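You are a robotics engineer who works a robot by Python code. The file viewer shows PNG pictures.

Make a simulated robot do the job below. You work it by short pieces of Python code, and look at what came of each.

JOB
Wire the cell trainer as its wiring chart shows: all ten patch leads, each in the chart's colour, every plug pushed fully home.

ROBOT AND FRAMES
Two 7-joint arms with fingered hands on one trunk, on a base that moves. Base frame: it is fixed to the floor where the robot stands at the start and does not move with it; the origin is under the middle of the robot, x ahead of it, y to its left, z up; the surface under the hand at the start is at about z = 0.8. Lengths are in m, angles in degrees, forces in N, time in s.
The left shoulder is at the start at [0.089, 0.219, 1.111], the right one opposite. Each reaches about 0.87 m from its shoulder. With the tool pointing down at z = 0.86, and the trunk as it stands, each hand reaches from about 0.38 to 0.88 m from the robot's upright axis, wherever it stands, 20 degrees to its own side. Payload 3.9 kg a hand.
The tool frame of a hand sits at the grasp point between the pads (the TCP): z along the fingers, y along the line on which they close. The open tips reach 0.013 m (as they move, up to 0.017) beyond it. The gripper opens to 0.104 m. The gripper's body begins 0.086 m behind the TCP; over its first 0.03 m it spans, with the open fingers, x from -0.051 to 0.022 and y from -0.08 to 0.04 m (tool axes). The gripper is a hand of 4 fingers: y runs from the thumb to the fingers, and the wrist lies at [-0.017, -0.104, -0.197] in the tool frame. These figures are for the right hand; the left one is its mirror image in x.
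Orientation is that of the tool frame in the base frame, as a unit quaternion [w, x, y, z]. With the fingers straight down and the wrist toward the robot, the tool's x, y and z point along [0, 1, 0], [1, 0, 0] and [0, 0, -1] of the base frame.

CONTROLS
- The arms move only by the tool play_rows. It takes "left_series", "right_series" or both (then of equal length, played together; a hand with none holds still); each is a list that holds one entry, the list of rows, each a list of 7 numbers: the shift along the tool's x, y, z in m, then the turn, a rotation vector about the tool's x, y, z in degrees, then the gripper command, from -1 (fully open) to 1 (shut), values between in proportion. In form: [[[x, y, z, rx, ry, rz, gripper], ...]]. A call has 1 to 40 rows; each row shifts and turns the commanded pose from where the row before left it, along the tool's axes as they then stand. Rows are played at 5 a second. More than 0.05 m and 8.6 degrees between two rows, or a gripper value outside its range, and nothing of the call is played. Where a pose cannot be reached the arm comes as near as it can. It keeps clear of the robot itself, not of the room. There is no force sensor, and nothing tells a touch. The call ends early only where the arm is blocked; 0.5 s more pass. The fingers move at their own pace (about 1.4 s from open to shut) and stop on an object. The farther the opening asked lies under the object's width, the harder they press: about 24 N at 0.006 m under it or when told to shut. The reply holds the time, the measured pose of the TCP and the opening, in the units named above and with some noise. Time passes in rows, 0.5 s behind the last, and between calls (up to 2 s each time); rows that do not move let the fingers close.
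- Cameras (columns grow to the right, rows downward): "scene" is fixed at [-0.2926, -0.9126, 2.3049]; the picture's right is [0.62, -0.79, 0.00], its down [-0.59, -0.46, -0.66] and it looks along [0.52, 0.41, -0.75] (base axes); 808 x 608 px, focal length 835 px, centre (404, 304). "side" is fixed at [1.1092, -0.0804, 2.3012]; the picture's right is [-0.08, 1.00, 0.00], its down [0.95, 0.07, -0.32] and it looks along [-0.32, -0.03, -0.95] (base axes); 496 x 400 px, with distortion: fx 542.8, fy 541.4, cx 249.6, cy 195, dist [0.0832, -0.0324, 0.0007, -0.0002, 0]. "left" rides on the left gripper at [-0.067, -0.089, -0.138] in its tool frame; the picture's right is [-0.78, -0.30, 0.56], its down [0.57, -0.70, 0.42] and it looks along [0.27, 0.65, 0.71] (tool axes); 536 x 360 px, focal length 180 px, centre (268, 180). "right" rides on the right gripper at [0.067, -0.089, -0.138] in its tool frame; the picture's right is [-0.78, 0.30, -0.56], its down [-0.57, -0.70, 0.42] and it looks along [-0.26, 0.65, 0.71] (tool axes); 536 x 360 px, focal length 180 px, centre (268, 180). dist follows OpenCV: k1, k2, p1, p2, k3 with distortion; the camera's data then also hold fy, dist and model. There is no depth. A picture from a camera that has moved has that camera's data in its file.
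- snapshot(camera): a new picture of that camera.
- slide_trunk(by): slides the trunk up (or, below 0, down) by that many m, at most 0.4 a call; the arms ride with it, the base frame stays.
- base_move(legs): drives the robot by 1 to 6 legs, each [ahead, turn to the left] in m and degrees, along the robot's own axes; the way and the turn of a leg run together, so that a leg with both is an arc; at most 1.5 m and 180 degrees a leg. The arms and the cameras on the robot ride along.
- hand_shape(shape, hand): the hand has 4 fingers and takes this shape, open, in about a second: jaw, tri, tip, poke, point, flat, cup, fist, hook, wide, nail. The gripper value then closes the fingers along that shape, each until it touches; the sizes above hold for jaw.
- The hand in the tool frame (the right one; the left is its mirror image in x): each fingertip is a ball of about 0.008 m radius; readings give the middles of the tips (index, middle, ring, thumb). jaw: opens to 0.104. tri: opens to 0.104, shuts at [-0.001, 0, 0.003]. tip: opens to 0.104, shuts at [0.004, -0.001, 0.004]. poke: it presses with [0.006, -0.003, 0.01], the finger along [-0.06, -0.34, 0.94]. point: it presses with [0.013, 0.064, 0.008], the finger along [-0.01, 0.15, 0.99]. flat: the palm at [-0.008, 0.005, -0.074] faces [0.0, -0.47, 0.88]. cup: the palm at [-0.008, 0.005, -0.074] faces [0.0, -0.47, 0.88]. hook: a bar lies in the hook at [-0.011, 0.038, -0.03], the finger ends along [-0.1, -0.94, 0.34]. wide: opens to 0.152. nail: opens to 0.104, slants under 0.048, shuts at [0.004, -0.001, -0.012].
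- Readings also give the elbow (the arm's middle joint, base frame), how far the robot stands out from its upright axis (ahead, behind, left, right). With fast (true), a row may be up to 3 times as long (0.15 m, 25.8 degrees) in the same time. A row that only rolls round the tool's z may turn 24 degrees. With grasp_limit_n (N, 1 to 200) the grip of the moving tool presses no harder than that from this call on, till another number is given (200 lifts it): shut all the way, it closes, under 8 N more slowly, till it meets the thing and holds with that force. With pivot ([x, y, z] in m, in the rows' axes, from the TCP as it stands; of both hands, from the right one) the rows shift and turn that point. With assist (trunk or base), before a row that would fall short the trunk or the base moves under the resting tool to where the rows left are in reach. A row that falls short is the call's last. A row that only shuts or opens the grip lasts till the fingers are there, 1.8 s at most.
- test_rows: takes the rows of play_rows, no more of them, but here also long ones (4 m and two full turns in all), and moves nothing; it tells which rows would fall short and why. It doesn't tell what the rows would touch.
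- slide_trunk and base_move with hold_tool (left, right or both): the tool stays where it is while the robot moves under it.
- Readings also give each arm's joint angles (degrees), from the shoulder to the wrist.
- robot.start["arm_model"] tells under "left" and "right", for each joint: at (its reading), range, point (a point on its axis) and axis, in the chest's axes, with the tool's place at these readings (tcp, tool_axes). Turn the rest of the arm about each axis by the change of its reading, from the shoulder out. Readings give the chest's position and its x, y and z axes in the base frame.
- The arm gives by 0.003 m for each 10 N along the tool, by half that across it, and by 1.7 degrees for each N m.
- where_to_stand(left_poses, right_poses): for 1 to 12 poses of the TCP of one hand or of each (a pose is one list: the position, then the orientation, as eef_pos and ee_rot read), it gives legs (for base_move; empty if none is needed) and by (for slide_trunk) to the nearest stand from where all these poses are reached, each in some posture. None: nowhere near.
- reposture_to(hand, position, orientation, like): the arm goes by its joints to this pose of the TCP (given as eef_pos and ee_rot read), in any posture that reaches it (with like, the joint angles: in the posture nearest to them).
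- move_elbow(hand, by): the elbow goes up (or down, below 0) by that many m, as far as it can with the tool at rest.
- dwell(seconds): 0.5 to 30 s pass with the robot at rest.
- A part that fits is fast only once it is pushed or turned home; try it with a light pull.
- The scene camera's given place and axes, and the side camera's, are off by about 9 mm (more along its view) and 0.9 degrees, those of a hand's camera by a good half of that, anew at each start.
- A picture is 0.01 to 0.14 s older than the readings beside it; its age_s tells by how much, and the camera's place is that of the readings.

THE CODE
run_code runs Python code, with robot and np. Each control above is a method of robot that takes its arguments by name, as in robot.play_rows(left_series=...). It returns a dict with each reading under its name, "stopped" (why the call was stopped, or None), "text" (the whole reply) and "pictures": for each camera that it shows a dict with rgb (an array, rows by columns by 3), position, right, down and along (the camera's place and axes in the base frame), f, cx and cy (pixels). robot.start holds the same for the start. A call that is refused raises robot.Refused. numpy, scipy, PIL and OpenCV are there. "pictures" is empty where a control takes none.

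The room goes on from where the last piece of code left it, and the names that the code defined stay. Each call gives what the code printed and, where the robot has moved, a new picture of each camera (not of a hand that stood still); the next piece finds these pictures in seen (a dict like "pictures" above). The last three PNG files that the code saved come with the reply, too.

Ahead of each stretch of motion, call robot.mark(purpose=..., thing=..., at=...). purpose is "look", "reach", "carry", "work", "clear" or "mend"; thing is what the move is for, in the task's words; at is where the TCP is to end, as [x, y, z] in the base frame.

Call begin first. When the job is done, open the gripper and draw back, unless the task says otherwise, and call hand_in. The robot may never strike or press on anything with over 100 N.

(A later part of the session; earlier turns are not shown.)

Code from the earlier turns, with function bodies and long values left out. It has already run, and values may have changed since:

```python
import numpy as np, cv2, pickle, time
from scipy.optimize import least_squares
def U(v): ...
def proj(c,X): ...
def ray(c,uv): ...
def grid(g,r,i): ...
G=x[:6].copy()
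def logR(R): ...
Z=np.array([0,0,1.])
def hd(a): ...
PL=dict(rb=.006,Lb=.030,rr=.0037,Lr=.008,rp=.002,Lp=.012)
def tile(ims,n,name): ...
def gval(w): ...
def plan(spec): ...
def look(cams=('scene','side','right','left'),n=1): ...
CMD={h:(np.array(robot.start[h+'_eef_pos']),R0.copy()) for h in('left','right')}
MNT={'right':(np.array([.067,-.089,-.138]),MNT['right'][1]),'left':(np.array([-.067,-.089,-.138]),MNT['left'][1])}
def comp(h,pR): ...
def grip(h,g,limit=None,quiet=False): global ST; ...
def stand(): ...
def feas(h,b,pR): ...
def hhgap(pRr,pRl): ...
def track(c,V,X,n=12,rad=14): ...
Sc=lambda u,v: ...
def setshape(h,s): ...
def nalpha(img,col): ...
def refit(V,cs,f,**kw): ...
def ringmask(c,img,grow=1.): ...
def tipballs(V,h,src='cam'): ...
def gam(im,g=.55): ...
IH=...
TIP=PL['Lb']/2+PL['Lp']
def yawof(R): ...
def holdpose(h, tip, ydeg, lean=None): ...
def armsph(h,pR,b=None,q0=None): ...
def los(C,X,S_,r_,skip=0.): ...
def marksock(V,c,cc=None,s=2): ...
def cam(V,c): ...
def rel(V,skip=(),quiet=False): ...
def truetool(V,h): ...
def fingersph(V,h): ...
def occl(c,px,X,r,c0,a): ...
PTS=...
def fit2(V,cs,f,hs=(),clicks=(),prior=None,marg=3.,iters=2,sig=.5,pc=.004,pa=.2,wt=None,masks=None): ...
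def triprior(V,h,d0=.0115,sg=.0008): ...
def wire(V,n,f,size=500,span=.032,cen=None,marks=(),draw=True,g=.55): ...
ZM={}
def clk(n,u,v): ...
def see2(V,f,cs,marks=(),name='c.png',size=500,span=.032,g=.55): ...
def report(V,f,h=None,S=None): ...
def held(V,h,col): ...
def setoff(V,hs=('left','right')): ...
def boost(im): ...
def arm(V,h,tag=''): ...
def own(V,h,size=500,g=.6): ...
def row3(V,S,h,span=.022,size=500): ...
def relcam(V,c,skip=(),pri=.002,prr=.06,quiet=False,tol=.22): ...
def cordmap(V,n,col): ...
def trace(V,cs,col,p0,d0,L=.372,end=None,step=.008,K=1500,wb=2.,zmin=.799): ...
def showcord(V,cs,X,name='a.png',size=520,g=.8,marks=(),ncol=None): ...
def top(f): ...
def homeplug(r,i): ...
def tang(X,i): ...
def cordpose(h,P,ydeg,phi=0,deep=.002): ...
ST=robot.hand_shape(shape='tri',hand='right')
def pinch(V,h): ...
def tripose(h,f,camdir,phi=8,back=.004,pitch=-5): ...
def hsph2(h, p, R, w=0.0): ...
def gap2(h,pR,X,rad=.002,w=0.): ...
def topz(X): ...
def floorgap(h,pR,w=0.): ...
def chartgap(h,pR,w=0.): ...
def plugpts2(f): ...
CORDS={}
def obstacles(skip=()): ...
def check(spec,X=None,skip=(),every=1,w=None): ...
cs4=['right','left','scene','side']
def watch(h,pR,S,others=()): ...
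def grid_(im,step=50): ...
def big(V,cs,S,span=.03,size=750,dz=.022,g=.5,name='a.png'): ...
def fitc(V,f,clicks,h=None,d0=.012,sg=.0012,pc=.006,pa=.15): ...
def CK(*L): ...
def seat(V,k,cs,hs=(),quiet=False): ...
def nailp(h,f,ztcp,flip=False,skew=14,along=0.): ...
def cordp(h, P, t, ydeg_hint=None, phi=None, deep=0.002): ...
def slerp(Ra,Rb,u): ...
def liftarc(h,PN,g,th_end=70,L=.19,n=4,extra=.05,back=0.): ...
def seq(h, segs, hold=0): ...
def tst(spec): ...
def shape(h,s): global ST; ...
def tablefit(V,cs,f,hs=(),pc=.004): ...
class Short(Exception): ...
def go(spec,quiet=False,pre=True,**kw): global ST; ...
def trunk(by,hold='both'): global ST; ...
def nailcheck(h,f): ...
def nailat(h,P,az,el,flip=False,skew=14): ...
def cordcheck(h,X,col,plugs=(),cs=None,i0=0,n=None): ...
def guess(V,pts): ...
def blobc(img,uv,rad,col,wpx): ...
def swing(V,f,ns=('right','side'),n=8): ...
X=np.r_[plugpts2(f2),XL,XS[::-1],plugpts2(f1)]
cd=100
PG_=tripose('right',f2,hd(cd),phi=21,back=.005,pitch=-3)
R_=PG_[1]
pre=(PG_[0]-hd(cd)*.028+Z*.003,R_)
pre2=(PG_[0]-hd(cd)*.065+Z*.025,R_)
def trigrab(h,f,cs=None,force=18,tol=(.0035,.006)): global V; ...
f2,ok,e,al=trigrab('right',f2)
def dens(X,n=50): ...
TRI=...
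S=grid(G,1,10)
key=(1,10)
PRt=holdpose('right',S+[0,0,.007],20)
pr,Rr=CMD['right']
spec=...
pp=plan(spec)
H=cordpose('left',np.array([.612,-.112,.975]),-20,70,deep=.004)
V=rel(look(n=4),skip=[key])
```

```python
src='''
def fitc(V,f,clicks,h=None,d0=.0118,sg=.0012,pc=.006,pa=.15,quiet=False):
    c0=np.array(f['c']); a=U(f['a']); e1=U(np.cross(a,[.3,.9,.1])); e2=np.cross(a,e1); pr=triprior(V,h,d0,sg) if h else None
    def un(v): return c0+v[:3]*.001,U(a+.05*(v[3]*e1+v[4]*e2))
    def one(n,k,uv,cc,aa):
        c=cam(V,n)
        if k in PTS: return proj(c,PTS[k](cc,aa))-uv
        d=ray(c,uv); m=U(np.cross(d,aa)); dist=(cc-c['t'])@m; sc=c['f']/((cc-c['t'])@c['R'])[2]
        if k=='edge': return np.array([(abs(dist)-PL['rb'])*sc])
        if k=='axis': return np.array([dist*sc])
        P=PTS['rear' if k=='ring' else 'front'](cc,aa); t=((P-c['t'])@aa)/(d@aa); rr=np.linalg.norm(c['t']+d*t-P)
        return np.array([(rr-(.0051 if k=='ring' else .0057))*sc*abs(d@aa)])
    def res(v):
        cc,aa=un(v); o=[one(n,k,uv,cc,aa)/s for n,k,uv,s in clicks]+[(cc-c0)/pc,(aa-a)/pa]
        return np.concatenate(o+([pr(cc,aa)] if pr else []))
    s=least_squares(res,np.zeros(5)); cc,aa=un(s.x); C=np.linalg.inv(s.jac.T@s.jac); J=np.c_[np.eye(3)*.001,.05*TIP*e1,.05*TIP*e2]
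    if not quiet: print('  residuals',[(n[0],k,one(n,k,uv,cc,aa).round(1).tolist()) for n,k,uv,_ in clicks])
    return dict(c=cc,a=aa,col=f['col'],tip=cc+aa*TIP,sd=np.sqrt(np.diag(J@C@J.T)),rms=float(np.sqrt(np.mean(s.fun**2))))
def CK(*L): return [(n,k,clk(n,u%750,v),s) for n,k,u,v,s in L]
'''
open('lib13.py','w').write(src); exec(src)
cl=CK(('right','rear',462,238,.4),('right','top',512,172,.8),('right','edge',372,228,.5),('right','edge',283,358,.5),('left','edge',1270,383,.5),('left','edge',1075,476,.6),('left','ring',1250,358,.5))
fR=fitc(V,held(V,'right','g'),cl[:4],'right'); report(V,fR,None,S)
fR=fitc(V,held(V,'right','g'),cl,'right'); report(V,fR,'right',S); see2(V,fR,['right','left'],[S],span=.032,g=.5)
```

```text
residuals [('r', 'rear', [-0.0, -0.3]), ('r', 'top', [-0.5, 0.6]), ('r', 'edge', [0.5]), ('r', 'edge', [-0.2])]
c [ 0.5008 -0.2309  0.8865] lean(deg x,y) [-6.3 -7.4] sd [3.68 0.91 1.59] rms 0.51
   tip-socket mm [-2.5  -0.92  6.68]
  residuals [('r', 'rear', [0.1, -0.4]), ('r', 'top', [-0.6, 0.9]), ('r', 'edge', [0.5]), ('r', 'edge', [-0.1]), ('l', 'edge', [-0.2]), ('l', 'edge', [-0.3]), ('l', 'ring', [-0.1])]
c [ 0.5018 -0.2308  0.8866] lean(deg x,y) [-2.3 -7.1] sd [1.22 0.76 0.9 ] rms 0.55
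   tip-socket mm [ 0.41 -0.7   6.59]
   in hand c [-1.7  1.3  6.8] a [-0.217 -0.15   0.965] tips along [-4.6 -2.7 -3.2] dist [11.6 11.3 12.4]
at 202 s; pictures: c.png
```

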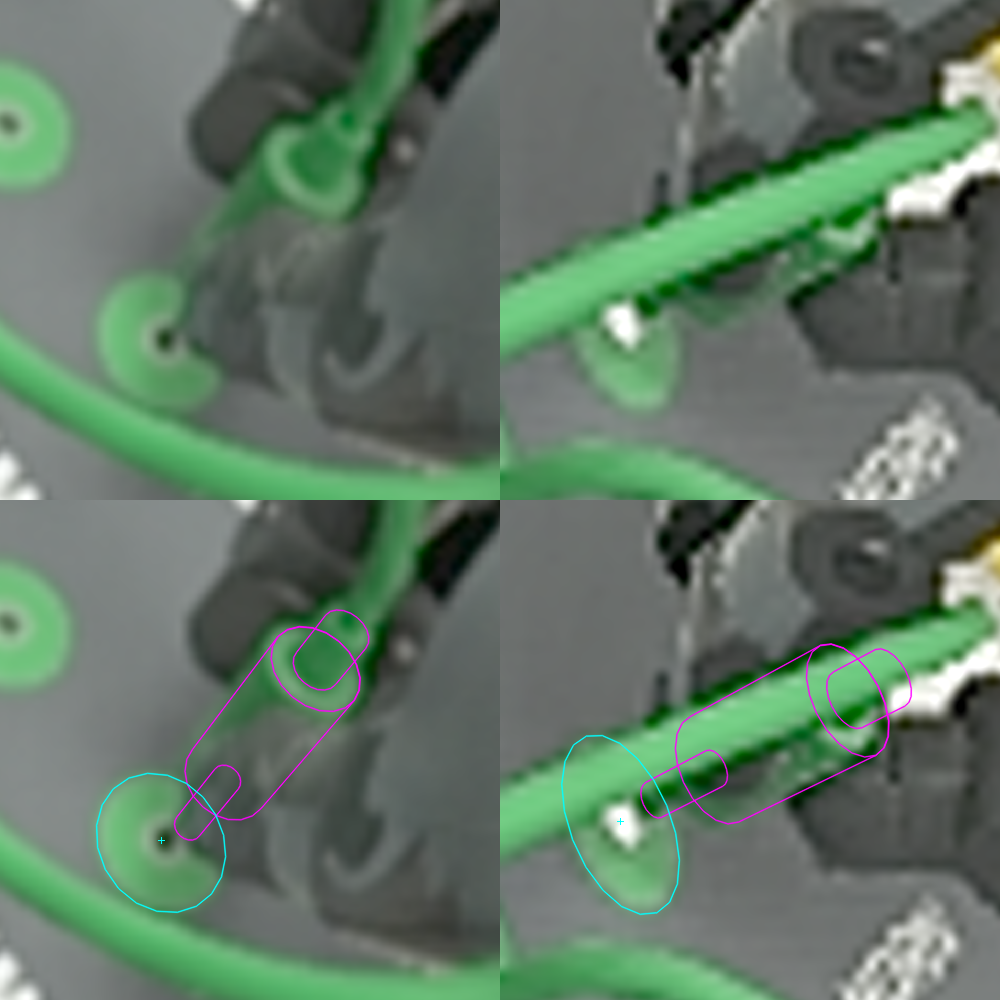

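```python
import inspect
names='look rel cam truetool arm setoff comp shift go plan seq slerp tst check grip shape trunk resync brief stand show feas hhgap gap2 floorgap chartgap los watch holdpose held pinch cordpose tripose trigrab nailp nailat nailcheck tablefit'.split()
import glob,os,re
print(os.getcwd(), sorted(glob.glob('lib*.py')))
import ast
defs={}
for fn in ['lib.py']+['lib%d.py'%i for i in range(2,14)]:
    if not os.path.exists(fn): continue
    src=open(fn).read(); 
    for n in ast.parse(src).body:
        if isinstance(n,(ast.FunctionDef,ast.ClassDef)): defs[n.name]=(fn,ast.get_source_segment(src,n))
print({k:v[0] for k,v in defs.items()})
for n in 'look rel cam truetool plan traj slerp check brief hhgap gap2 floorgap chartgap held tripose nailp inspose Rins Rdown'.split():
    print(defs.get(n,('?',n+' not found'))[1])
```

```text
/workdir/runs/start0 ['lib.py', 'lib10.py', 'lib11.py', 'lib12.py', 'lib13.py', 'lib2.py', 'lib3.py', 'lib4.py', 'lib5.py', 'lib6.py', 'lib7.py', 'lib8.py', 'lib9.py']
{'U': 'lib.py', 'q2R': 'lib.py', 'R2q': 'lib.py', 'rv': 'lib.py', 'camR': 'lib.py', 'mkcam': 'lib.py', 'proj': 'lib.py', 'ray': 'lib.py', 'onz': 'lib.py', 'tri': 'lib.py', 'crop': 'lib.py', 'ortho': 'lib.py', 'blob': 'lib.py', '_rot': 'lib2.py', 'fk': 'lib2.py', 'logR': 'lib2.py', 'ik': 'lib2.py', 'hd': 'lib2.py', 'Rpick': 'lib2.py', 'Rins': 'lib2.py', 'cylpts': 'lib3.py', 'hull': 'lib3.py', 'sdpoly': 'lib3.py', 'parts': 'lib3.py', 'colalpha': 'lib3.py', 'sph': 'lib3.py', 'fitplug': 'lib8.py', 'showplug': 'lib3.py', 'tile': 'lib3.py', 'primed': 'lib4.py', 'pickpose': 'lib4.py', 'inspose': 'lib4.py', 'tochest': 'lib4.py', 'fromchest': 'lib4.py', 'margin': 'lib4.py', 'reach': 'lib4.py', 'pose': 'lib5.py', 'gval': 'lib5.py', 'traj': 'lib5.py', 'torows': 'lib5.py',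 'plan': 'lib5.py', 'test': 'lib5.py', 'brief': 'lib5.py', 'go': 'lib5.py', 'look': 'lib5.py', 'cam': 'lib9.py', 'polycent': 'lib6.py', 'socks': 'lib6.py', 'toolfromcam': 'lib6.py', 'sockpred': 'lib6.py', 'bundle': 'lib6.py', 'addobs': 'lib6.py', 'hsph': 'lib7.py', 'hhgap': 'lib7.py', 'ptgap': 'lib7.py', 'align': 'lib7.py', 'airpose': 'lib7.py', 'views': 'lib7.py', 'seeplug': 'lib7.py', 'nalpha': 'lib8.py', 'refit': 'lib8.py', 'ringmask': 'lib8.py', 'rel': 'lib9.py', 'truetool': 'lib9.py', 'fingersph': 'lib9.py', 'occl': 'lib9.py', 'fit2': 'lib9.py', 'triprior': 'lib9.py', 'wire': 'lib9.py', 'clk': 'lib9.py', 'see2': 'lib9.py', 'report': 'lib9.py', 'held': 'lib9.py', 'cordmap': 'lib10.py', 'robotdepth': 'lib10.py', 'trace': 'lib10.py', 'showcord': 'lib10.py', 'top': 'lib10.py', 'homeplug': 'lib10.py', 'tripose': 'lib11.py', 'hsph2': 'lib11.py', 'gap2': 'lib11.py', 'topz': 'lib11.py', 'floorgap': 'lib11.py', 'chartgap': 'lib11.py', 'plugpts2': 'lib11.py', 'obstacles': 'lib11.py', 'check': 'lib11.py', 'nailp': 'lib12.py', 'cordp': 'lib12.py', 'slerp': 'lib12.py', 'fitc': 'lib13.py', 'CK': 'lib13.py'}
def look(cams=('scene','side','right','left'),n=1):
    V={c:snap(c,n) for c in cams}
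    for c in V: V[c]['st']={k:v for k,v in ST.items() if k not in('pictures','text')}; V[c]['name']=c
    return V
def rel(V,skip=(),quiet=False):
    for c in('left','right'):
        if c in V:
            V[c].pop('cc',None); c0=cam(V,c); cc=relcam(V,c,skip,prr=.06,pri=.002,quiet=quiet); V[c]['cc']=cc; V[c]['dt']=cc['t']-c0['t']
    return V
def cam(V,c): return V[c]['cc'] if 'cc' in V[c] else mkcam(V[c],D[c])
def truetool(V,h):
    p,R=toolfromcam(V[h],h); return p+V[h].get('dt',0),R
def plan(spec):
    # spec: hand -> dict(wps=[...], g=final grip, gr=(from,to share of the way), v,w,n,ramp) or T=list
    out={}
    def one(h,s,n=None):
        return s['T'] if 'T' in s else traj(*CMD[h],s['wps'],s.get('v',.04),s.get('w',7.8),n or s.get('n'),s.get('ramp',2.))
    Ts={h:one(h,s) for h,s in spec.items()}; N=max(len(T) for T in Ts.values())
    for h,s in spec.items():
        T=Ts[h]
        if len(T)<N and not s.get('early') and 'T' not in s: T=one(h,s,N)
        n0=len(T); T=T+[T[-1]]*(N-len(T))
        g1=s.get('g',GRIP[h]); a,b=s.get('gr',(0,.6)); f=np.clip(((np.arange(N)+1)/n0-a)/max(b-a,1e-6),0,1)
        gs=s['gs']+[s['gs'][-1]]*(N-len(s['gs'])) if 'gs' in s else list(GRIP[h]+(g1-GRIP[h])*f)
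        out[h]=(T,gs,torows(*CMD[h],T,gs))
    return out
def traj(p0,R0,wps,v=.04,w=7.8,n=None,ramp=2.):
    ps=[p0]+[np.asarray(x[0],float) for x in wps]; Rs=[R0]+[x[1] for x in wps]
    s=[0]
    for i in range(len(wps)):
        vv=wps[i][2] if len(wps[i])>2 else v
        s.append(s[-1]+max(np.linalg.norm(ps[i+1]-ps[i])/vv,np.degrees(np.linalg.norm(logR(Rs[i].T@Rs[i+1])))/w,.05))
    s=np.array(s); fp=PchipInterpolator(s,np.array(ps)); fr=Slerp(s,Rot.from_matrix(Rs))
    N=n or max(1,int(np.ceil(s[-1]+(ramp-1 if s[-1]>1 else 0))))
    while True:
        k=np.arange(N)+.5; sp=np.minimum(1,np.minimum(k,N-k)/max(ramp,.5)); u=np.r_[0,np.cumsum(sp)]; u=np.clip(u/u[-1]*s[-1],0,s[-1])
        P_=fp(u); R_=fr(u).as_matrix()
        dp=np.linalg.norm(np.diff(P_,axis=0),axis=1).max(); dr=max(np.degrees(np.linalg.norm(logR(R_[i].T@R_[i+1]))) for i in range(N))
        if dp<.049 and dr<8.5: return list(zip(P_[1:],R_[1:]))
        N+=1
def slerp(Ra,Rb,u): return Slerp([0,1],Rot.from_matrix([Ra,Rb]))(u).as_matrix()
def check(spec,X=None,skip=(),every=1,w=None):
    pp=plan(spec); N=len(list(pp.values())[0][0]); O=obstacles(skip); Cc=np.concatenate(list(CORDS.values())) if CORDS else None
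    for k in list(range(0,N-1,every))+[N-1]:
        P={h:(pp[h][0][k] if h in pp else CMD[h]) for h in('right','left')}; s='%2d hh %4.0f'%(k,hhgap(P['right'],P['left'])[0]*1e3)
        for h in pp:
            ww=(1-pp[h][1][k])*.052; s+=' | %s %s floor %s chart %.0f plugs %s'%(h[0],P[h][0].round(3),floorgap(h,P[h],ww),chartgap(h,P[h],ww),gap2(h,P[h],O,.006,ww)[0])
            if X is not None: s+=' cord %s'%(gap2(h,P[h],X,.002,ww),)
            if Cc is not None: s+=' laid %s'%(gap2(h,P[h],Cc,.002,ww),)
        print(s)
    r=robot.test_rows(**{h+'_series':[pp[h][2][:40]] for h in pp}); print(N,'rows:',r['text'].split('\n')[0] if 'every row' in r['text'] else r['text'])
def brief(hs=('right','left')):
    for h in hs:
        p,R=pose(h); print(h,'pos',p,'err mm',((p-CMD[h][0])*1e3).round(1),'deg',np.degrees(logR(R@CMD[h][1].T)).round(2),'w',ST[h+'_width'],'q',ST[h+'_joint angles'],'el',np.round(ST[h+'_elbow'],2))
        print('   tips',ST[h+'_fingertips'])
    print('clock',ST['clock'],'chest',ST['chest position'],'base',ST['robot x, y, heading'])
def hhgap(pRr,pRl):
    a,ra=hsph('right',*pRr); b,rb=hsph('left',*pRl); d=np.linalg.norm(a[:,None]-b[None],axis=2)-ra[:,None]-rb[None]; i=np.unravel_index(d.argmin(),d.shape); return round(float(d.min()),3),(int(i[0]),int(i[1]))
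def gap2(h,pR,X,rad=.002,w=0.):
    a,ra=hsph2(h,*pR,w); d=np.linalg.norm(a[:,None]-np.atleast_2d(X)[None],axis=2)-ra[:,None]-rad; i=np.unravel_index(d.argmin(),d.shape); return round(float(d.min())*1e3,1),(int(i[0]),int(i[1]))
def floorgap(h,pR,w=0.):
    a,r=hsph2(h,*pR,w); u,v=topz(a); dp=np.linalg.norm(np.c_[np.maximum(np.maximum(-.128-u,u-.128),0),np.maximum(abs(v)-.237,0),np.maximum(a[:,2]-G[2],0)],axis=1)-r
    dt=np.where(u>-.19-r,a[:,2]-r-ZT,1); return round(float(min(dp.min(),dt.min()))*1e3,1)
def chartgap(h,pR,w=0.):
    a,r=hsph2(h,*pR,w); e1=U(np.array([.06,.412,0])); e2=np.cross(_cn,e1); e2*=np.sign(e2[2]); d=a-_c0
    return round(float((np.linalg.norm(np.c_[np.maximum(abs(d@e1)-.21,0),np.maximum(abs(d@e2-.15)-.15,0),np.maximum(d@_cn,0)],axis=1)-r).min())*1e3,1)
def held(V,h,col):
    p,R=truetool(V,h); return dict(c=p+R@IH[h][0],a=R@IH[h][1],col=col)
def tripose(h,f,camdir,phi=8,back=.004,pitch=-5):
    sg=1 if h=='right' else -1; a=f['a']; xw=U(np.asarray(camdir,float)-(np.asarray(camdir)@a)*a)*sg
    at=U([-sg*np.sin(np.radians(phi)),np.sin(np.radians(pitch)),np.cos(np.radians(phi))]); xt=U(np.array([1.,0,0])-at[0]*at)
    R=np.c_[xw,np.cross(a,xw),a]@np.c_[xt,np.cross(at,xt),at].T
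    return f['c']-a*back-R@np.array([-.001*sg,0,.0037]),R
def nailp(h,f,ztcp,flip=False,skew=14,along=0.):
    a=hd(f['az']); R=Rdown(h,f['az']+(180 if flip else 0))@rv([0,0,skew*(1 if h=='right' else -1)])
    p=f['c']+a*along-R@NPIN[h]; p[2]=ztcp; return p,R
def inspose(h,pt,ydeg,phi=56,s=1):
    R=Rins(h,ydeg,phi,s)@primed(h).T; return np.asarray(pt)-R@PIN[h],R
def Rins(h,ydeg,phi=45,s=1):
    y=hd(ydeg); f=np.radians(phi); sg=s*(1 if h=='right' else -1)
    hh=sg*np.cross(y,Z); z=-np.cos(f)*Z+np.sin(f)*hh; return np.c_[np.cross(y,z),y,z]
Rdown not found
at 202 s; pictures: none, as the robot has not moved
```

```python
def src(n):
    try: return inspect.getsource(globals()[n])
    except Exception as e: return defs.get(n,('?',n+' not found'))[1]
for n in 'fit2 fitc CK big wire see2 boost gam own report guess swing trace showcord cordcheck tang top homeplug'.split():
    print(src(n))
```

```text
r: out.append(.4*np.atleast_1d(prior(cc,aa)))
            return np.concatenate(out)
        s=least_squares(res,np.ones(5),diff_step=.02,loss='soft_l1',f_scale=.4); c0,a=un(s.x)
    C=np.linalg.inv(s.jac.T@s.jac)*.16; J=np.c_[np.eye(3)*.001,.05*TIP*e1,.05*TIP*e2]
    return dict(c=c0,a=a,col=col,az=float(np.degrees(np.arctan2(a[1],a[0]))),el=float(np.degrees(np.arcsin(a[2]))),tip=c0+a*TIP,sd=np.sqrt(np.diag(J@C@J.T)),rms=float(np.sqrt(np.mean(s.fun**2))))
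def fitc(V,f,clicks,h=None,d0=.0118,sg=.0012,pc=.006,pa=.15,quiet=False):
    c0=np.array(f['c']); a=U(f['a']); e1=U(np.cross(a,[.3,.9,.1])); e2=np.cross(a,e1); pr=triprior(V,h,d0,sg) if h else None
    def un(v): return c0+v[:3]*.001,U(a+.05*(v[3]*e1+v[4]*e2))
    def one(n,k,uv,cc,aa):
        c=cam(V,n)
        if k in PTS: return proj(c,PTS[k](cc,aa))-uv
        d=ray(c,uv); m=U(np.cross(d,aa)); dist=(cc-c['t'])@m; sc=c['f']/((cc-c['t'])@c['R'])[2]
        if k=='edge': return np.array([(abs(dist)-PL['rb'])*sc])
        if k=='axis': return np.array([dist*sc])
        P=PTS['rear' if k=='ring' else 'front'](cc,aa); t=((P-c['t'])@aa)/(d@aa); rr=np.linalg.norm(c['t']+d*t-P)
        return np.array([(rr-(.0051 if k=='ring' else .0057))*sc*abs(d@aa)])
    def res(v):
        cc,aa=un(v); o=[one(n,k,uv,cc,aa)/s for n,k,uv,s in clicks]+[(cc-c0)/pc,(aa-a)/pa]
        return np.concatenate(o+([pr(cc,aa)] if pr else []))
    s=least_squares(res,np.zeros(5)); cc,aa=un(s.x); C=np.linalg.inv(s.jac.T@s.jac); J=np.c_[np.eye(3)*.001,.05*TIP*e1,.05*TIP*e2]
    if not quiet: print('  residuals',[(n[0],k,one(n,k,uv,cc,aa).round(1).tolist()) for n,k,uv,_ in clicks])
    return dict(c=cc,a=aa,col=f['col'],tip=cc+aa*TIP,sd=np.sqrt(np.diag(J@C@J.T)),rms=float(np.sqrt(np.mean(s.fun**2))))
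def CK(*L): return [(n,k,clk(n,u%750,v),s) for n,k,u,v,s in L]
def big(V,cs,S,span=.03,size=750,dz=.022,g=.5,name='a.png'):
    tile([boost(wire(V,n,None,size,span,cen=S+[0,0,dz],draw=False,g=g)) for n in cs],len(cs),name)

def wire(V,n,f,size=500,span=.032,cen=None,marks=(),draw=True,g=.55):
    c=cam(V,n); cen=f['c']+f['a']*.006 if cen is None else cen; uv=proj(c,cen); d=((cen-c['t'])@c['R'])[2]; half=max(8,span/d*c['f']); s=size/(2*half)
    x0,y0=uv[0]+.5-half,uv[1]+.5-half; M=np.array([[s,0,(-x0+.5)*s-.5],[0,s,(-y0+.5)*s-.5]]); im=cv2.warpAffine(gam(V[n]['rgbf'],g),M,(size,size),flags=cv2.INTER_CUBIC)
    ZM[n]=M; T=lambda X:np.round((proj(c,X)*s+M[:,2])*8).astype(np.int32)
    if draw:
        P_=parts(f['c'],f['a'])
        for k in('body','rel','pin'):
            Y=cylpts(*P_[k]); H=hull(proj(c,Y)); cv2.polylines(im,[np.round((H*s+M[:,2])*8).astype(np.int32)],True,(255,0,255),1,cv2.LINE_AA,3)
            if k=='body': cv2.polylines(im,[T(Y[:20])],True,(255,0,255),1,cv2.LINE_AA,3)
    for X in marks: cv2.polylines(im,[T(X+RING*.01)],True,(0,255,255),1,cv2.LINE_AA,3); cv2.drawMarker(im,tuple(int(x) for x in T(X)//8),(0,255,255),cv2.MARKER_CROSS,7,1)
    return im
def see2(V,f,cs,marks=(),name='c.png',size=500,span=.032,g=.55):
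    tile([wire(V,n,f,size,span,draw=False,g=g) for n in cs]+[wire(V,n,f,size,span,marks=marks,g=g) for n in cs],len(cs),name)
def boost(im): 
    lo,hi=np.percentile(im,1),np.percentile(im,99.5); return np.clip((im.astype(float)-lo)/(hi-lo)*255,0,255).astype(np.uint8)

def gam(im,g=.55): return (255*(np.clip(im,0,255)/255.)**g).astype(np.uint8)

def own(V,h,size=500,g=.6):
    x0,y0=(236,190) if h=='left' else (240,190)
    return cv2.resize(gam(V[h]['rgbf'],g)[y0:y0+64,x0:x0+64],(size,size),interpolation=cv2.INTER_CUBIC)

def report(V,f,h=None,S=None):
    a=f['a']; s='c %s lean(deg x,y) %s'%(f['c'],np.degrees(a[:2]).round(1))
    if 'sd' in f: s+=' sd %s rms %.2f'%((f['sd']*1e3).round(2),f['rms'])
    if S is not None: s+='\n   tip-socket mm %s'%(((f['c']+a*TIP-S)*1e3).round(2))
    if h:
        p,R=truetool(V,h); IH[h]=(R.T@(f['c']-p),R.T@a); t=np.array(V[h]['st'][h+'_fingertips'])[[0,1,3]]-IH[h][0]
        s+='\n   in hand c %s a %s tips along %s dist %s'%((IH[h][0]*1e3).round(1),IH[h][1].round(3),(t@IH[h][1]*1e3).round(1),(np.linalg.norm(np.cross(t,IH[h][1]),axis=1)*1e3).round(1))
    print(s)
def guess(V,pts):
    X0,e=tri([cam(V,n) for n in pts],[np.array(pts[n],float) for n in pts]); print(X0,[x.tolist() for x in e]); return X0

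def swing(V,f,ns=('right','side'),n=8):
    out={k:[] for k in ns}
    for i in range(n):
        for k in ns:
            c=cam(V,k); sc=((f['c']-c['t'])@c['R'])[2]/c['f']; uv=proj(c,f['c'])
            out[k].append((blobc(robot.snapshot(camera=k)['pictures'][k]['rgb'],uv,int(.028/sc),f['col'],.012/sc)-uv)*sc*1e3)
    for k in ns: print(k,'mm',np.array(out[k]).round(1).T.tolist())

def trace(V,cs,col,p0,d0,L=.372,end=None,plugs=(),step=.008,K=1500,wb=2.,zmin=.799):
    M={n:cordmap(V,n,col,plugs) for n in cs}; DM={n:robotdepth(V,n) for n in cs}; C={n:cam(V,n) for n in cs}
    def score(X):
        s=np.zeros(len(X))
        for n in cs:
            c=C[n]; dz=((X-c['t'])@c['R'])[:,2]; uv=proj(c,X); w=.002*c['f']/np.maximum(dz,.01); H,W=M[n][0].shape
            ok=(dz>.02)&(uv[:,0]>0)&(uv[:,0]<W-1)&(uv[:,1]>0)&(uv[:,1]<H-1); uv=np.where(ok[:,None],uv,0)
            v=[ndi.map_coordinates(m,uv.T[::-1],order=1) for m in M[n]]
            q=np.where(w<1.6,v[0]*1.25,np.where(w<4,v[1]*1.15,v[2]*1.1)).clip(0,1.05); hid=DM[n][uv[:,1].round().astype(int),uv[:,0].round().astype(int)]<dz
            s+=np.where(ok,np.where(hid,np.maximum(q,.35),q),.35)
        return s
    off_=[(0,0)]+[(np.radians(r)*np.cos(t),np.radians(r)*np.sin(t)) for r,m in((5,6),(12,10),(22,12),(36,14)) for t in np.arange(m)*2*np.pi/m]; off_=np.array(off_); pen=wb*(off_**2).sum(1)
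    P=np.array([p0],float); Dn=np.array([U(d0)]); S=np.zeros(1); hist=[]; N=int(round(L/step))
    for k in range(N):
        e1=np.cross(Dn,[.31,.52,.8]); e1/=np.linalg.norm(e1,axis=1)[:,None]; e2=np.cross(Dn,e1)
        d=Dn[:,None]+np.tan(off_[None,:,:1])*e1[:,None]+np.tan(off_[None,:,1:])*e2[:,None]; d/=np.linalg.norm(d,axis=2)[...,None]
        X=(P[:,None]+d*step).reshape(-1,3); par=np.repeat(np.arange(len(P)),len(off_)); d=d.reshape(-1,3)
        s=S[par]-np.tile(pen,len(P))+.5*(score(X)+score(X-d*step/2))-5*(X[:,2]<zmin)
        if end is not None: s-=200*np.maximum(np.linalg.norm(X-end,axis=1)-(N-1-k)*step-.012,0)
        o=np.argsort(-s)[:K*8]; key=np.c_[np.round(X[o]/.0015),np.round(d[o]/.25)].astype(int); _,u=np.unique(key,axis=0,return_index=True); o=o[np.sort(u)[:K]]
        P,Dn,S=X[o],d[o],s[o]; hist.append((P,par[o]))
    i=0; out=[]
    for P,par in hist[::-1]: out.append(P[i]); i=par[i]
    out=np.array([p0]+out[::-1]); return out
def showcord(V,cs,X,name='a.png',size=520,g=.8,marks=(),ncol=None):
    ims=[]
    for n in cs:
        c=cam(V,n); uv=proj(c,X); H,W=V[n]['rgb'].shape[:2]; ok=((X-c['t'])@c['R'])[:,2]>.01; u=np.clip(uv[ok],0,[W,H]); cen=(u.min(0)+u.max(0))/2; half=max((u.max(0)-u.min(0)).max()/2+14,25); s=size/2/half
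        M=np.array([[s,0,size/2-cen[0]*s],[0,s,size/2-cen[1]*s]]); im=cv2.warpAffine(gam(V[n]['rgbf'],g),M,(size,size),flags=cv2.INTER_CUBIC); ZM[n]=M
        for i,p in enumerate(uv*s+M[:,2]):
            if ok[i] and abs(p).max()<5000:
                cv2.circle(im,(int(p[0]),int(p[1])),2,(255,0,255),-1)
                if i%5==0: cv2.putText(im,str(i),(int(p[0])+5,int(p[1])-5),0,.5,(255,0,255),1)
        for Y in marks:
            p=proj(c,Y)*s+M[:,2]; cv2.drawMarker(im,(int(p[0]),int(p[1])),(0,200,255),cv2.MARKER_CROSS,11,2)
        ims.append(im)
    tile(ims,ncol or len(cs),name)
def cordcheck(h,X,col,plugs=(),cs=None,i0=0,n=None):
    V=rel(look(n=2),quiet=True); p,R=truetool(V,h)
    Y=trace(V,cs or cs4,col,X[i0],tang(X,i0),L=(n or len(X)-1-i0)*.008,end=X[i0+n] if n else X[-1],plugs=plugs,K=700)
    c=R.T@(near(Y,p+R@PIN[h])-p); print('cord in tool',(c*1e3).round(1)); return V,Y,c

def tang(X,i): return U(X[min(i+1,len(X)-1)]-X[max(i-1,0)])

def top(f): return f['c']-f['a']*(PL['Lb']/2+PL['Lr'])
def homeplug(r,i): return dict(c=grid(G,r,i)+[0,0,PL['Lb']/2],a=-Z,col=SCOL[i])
at 202 s; pictures: none, as the robot has not moved
```

```python
print(S,key,G)
V=rel(look(n=3),skip=[key]); setoff(V); arm(V,'right'); arm(V,'left')
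big(V,['right','left'],S)
tile([gam(V[n]['rgbf'],.8) for n in ['right','left']],2,'b.png')
from PIL import Image
Image.fromarray(cv2.resize(gam(V['scene']['rgbf'],.8),None,fx=1.8,fy=1.8,interpolation=cv2.INTER_CUBIC)).save('c.png')
print(watch('left',CMD['left'],S,[('right',CMD['right'])]))
print(watch('right',CMD['right'],S))
import linecache
ks=sorted([k for k in linecache.cache if re.match(r'.*code\d+',k)],key=lambda k:int(re.findall(r'\d+',k)[-1])); print(ks[-12:])
```

```text
[ 0.5003 -0.2335  0.8531] (1, 10) [ 0.578  -0.0723  0.8531 -0.151   0.038   0.105 ]
left n 4 dt [ 0.32  1.09 -0.39] dr [ 0.02 -0.   -0.03] sd [0.32 0.3  0.5 ] max px 0.09
right n 15 dt [ 0.86 -0.13  0.37] dr [ 0.02  0.   -0.1 ] sd [0.24 0.16 0.3 ] max px 0.15
 right true [ 0.4998 -0.2306  0.8934] minus cmd mm [-0.08  0.78 -0.51] deg [-0.   -0.07  0.08] tips [[7.7, 9.4, 5.4], [-11.2, 6.7, 2.7], [-1.0, -10.5, 1.8]]
 left true [ 0.6144 -0.111   0.9756] minus cmd mm [ 2.49  1.32 -0.33] deg [-0.06  0.14  0.  ] tips [[-6.1, 4.5, 4.2], [11.5, 1.9, 4.7], [0.6, -5.2, 3.0]]
az 77 el 42 d 0.35 depth 0.27 px [315. 310.] own 0.033 other (0.012, 9)
az 172 el 58 d 0.21 depth 0.20 px [254. 231.] own 0.001
['code145', 'code146', 'code147', 'code148', 'code149', 'code150', 'code151', 'code152', 'code153', 'code154', 'code155', 'code156']
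at 202 s; pictures: a.png, b.png, c.png
```

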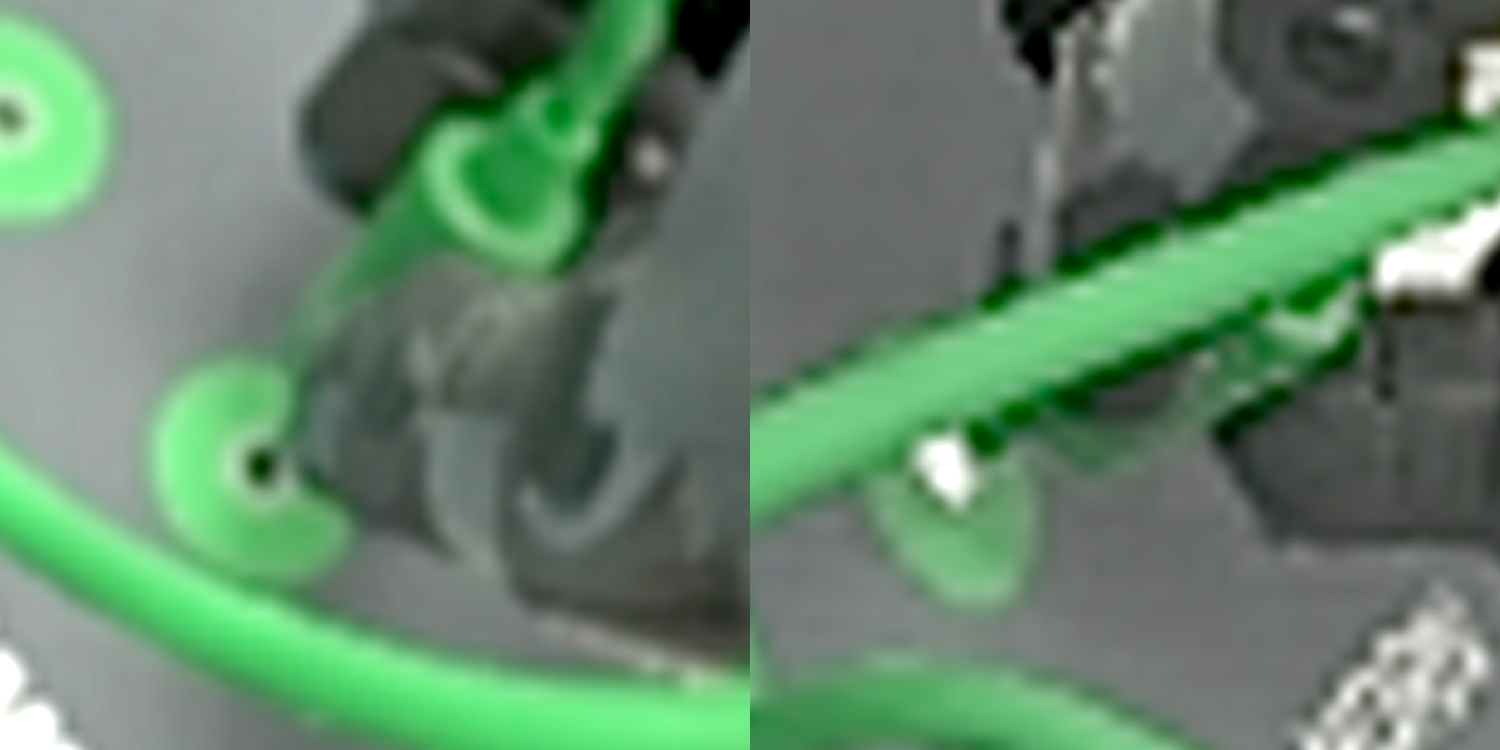

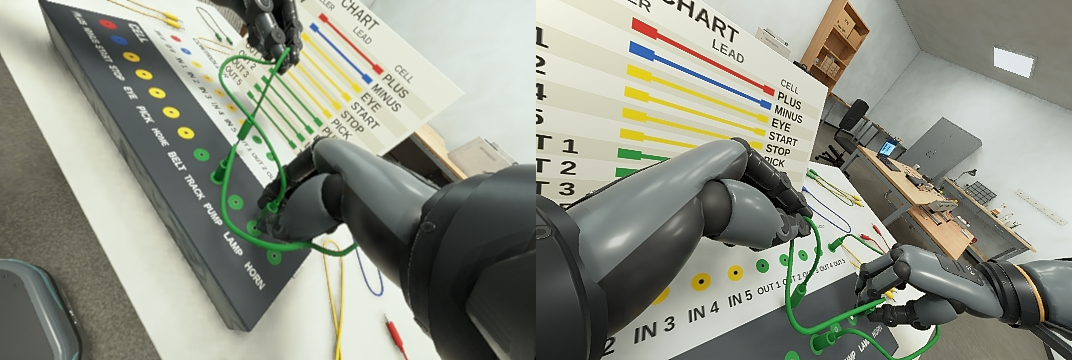

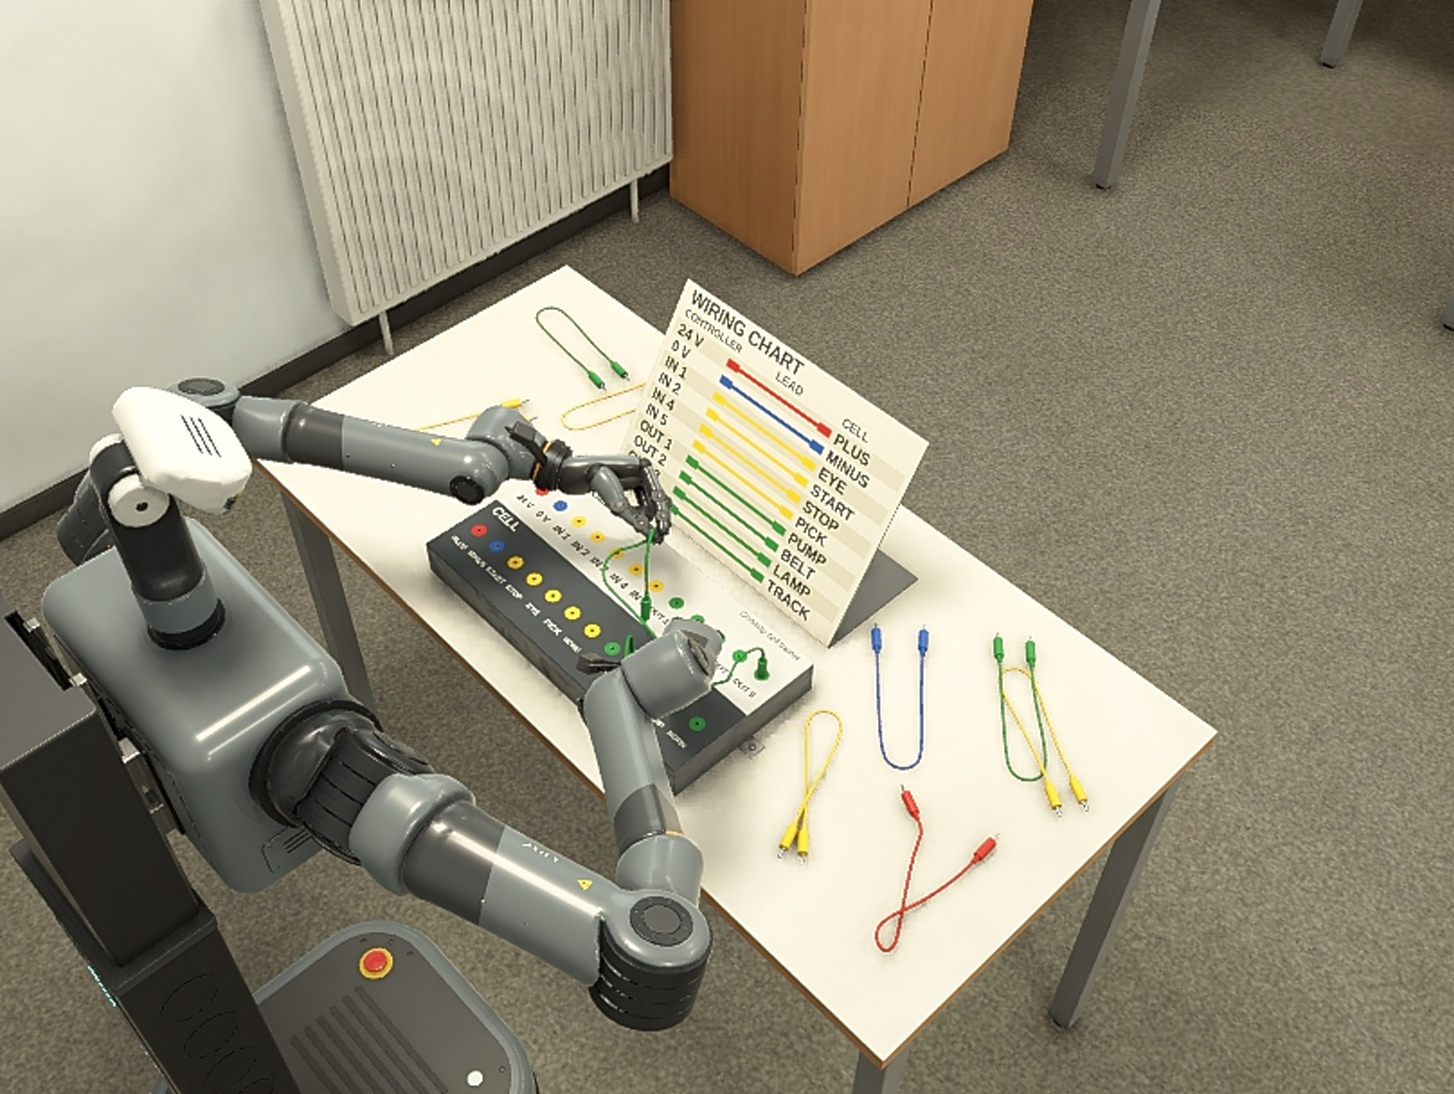

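```python
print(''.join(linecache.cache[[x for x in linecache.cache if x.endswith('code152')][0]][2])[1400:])
big(V,['right','left'],S)
cl=CK(('right','rear',506,192,.4),('right','top',556,112,.8),('right','edge',395,205,.5),('right','edge',320,285,.6),('left','tip',945,470,2.),('left','top',1340,305,1.5))
f=fitc(V,held(V,'right','g'),cl,'right'); IH0=IH['right']; report(V,f,'right',S)
see2(V,f,['right','left'],marks=[S],span=.03)
```

```text
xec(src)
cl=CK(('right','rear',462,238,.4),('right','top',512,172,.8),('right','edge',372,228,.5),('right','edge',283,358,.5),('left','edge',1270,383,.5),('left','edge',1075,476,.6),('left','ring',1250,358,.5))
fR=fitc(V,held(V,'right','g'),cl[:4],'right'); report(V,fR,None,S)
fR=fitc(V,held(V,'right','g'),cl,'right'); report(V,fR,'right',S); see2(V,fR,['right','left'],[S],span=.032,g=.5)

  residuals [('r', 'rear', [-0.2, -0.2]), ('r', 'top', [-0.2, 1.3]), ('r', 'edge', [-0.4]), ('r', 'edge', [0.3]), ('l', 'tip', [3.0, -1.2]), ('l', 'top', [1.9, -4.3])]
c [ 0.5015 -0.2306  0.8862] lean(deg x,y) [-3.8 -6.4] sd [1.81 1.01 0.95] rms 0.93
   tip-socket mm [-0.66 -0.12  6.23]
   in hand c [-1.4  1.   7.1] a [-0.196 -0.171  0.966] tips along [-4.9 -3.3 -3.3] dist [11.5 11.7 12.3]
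at 202 s; pictures: a.png, c.png
```

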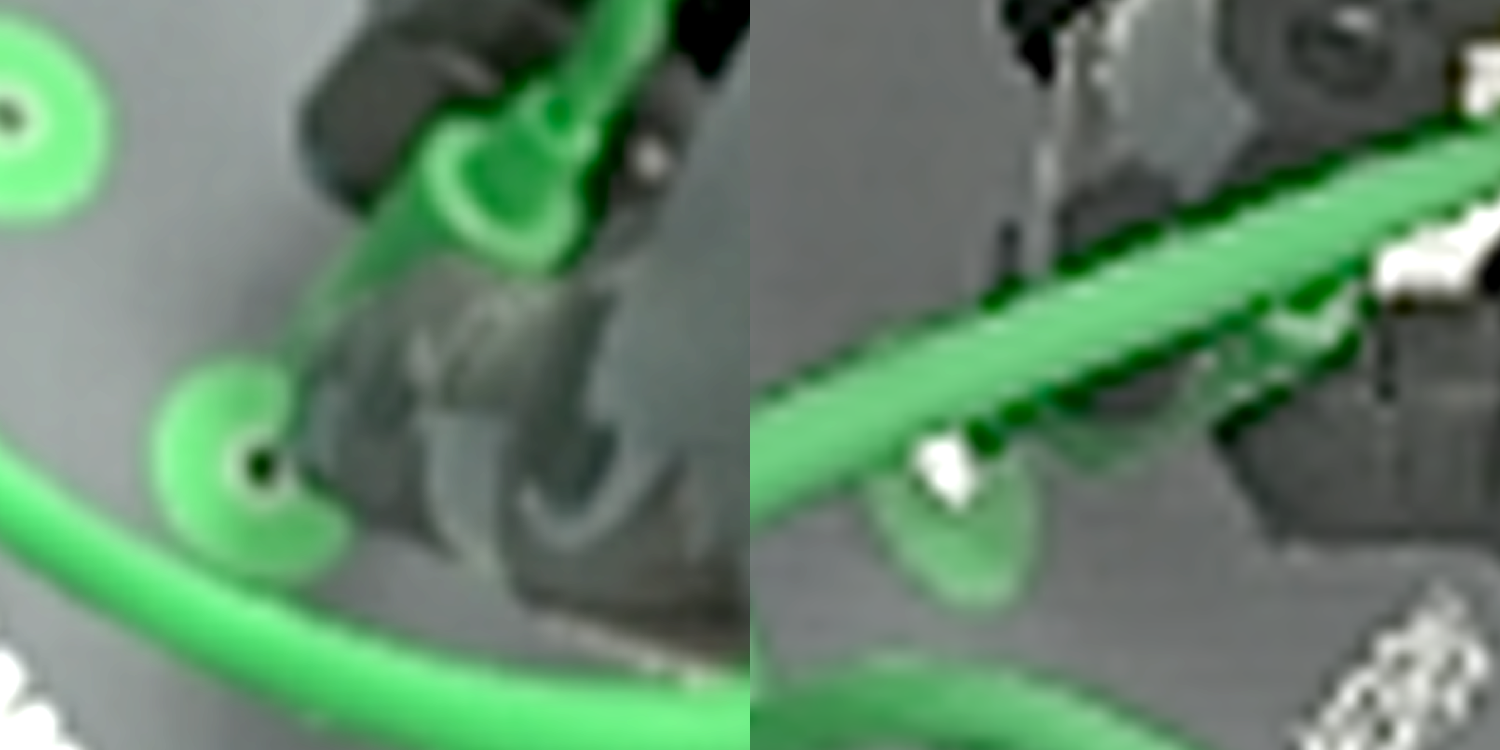

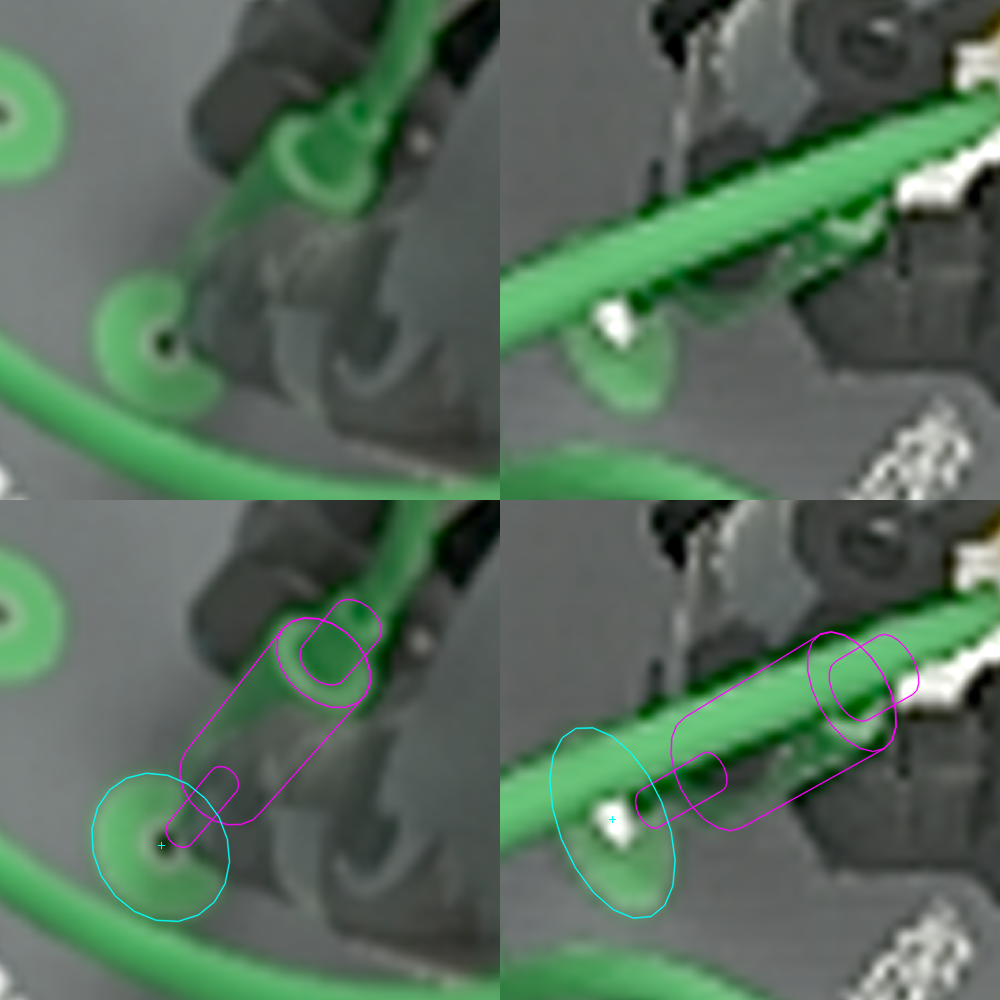

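```python
IH['right']=IH0
cl=CK(('right','rear',506,192,.4),('right','top',556,112,.8),('right','edge',395,205,.5),('right','edge',320,285,.6),('left','ring',1325,333,.5),('left','edge',1255,405,.6),('left','edge',1115,468,.7))
f=fitc(V,held(V,'right','g'),cl,'right'); report(V,f,'right',S)
c=cam(V,'left'); print(c['t'],c['R'][:,1],c['R'][:,0])
Pp=np.array([.612,-.112,.975])
for hdg,ph in((-20,70),(-26,70),(-14,70),(-20,75),(-20,65)):
    H=cordpose('left',Pp,hdg,ph,deep=.004); C=H[0]+H[1]@MNT['left'][0]; print(hdg,ph,((C-c['t'])@c['R']*1e3).round(1),watch('left',H,S,[('right',CMD['right'])]))
```

```text
residuals [('r', 'rear', [-4.0, -2.4]), ('r', 'top', [-1.9, 4.7]), ('r', 'edge', [-4.5]), ('r', 'edge', [2.4]), ('l', 'ring', [8.7]), ('l', 'edge', [6.9]), ('l', 'edge', [3.6])]
c [ 0.4958 -0.2338  0.9078] lean(deg x,y) [-8.9 21.4] sd [1.12 1.37 1.44] rms 6.75
   tip-socket mm [-8.7   9.81 29.9 ]
   in hand c [  0.   -3.8 -14.8] a [ 0.296 -0.084  0.951] tips along [20.4 12.5 16.1] dist [15.  19.7  8. ]
[0.5644 0.0122 1.0855] [-0.7187  0.0133 -0.6952] [-0.5304 -0.657   0.5358]
-20 70 [-0.4  4.8 -6.1] az 77 el 42 d 0.35 depth 0.27 px [315. 310.] own 0.033 other (0.012, 9)
-26 70 [-10.9  -5.1  -3.5] az 74 el 41 d 0.35 depth 0.29 px [313. 297.] own 0.03 other (0.012, 9)
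-14 70 [10.7 14.2 -7.2] az 80 el 43 d 0.34 depth 0.26 px [316. 323.] own 0.037 other (0.011, 9)
-20 75 [-12.8   9.2  -6.6] az 77 el 40 d 0.35 depth 0.27 px [304. 314.] own 0.031 other (0.013, 9)
-20 65 [12.1  1.1 -4.6] az 77 el 44 d 0.34 depth 0.27 px [325. 305.] own 0.036 other (0.01, 9)
at 202 s; pictures: none, as the robot has not moved
```

```python
ZB={}
def big(V,cs,S,span=.03,size=750,dz=.022,g=.5,name='a.png'):
    tile([boost(wire(V,n,None,size,span,cen=S+[0,0,dz],draw=False,g=g)) for n in cs],len(cs),name)
    for n in cs: ZB[n]=ZM[n].copy()
def CK(*L):
    for n in ZB: ZM[n]=ZB[n].copy()
    return [(n,k,clk(n,u%750,v),s) for n,k,u,v,s in L]
IH['right']=IH0; big(V,['right','left'],S)
cl=CK(('right','rear',506,192,.4),('right','top',556,112,.8),('right','edge',395,205,.5),('right','edge',320,285,.6),('left','ring',1325,333,.5),('left','edge',1255,405,.6),('left','edge',1115,468,.7))
f=fitc(V,held(V,'right','g'),cl,'right'); report(V,f,'right',S)
assert f['rms']<1.2
PRt=holdpose('right',S+[0,0,.004],20); H=cordpose('left',Pp,-14,72,deep=.004)
spec={'right':dict(wps=[comp('right',PRt)],n=4),'left':dict(wps=[H],n=4)}
robot.mark(purpose='carry',thing='green plug upright over LAMP',at=[float(x) for x in PRt[0]])
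go(spec)
V=rel(look(n=4),skip=[key]); arm(V,'right'); big(V,['right','left'],S)
see2(V,held(V,'right','g'),['right','left'],marks=[S],span=.03)
```

```text
residuals [('r', 'rear', [0.1, -0.3]), ('r', 'top', [0.1, 1.2]), ('r', 'edge', [-0.2]), ('r', 'edge', [0.4]), ('l', 'ring', [-0.3]), ('l', 'edge', [-0.1]), ('l', 'edge', [-0.4])]
c [ 0.5018 -0.2306  0.8866] lean(deg x,y) [-2.6 -6.2] sd [1.53 1.01 1.27] rms 0.53
   tip-socket mm [ 0.26 -0.1   6.63]
   in hand c [-1.5  1.4  6.7] a [-0.201 -0.15   0.968] tips along [-4.3 -2.7 -3.1] dist [11.5 11.4 12.5]
4 rows, clock 204.2
  right [ 0.4984 -0.2355  0.8909] err [ 0.3 -0.6 -0.4] w 0.0026 q [27, 89, -50, 135, 50, -28, 47]
  left [ 0.6121 -0.113   0.9772] err [ 0.2 -0.7  1.2] w 0.0 q [32, 47, -46, 113, 50, -20, 84]
left n 4 dt [-1.14  1.24  0.12] dr [-0.    0.    0.01] sd [0.31 0.28 0.48] max px 0.09
right n 12 dt [-0.32  0.53 -1.19] dr [-0.01  0.02  0.02] sd [0.31 0.26 0.41] max px 0.27
 right true [ 0.4988 -0.2346  0.8903] minus cmd mm [ 0.67  0.35 -0.96] deg [-0.01  0.01 -0.14] tips [[7.7, 9.4, 5.4], [-11.2, 6.7, 2.7], [-1.0, -10.5, 1.8]]
at 204 s; pictures: scene, right, left, side, a.png, c.png
```

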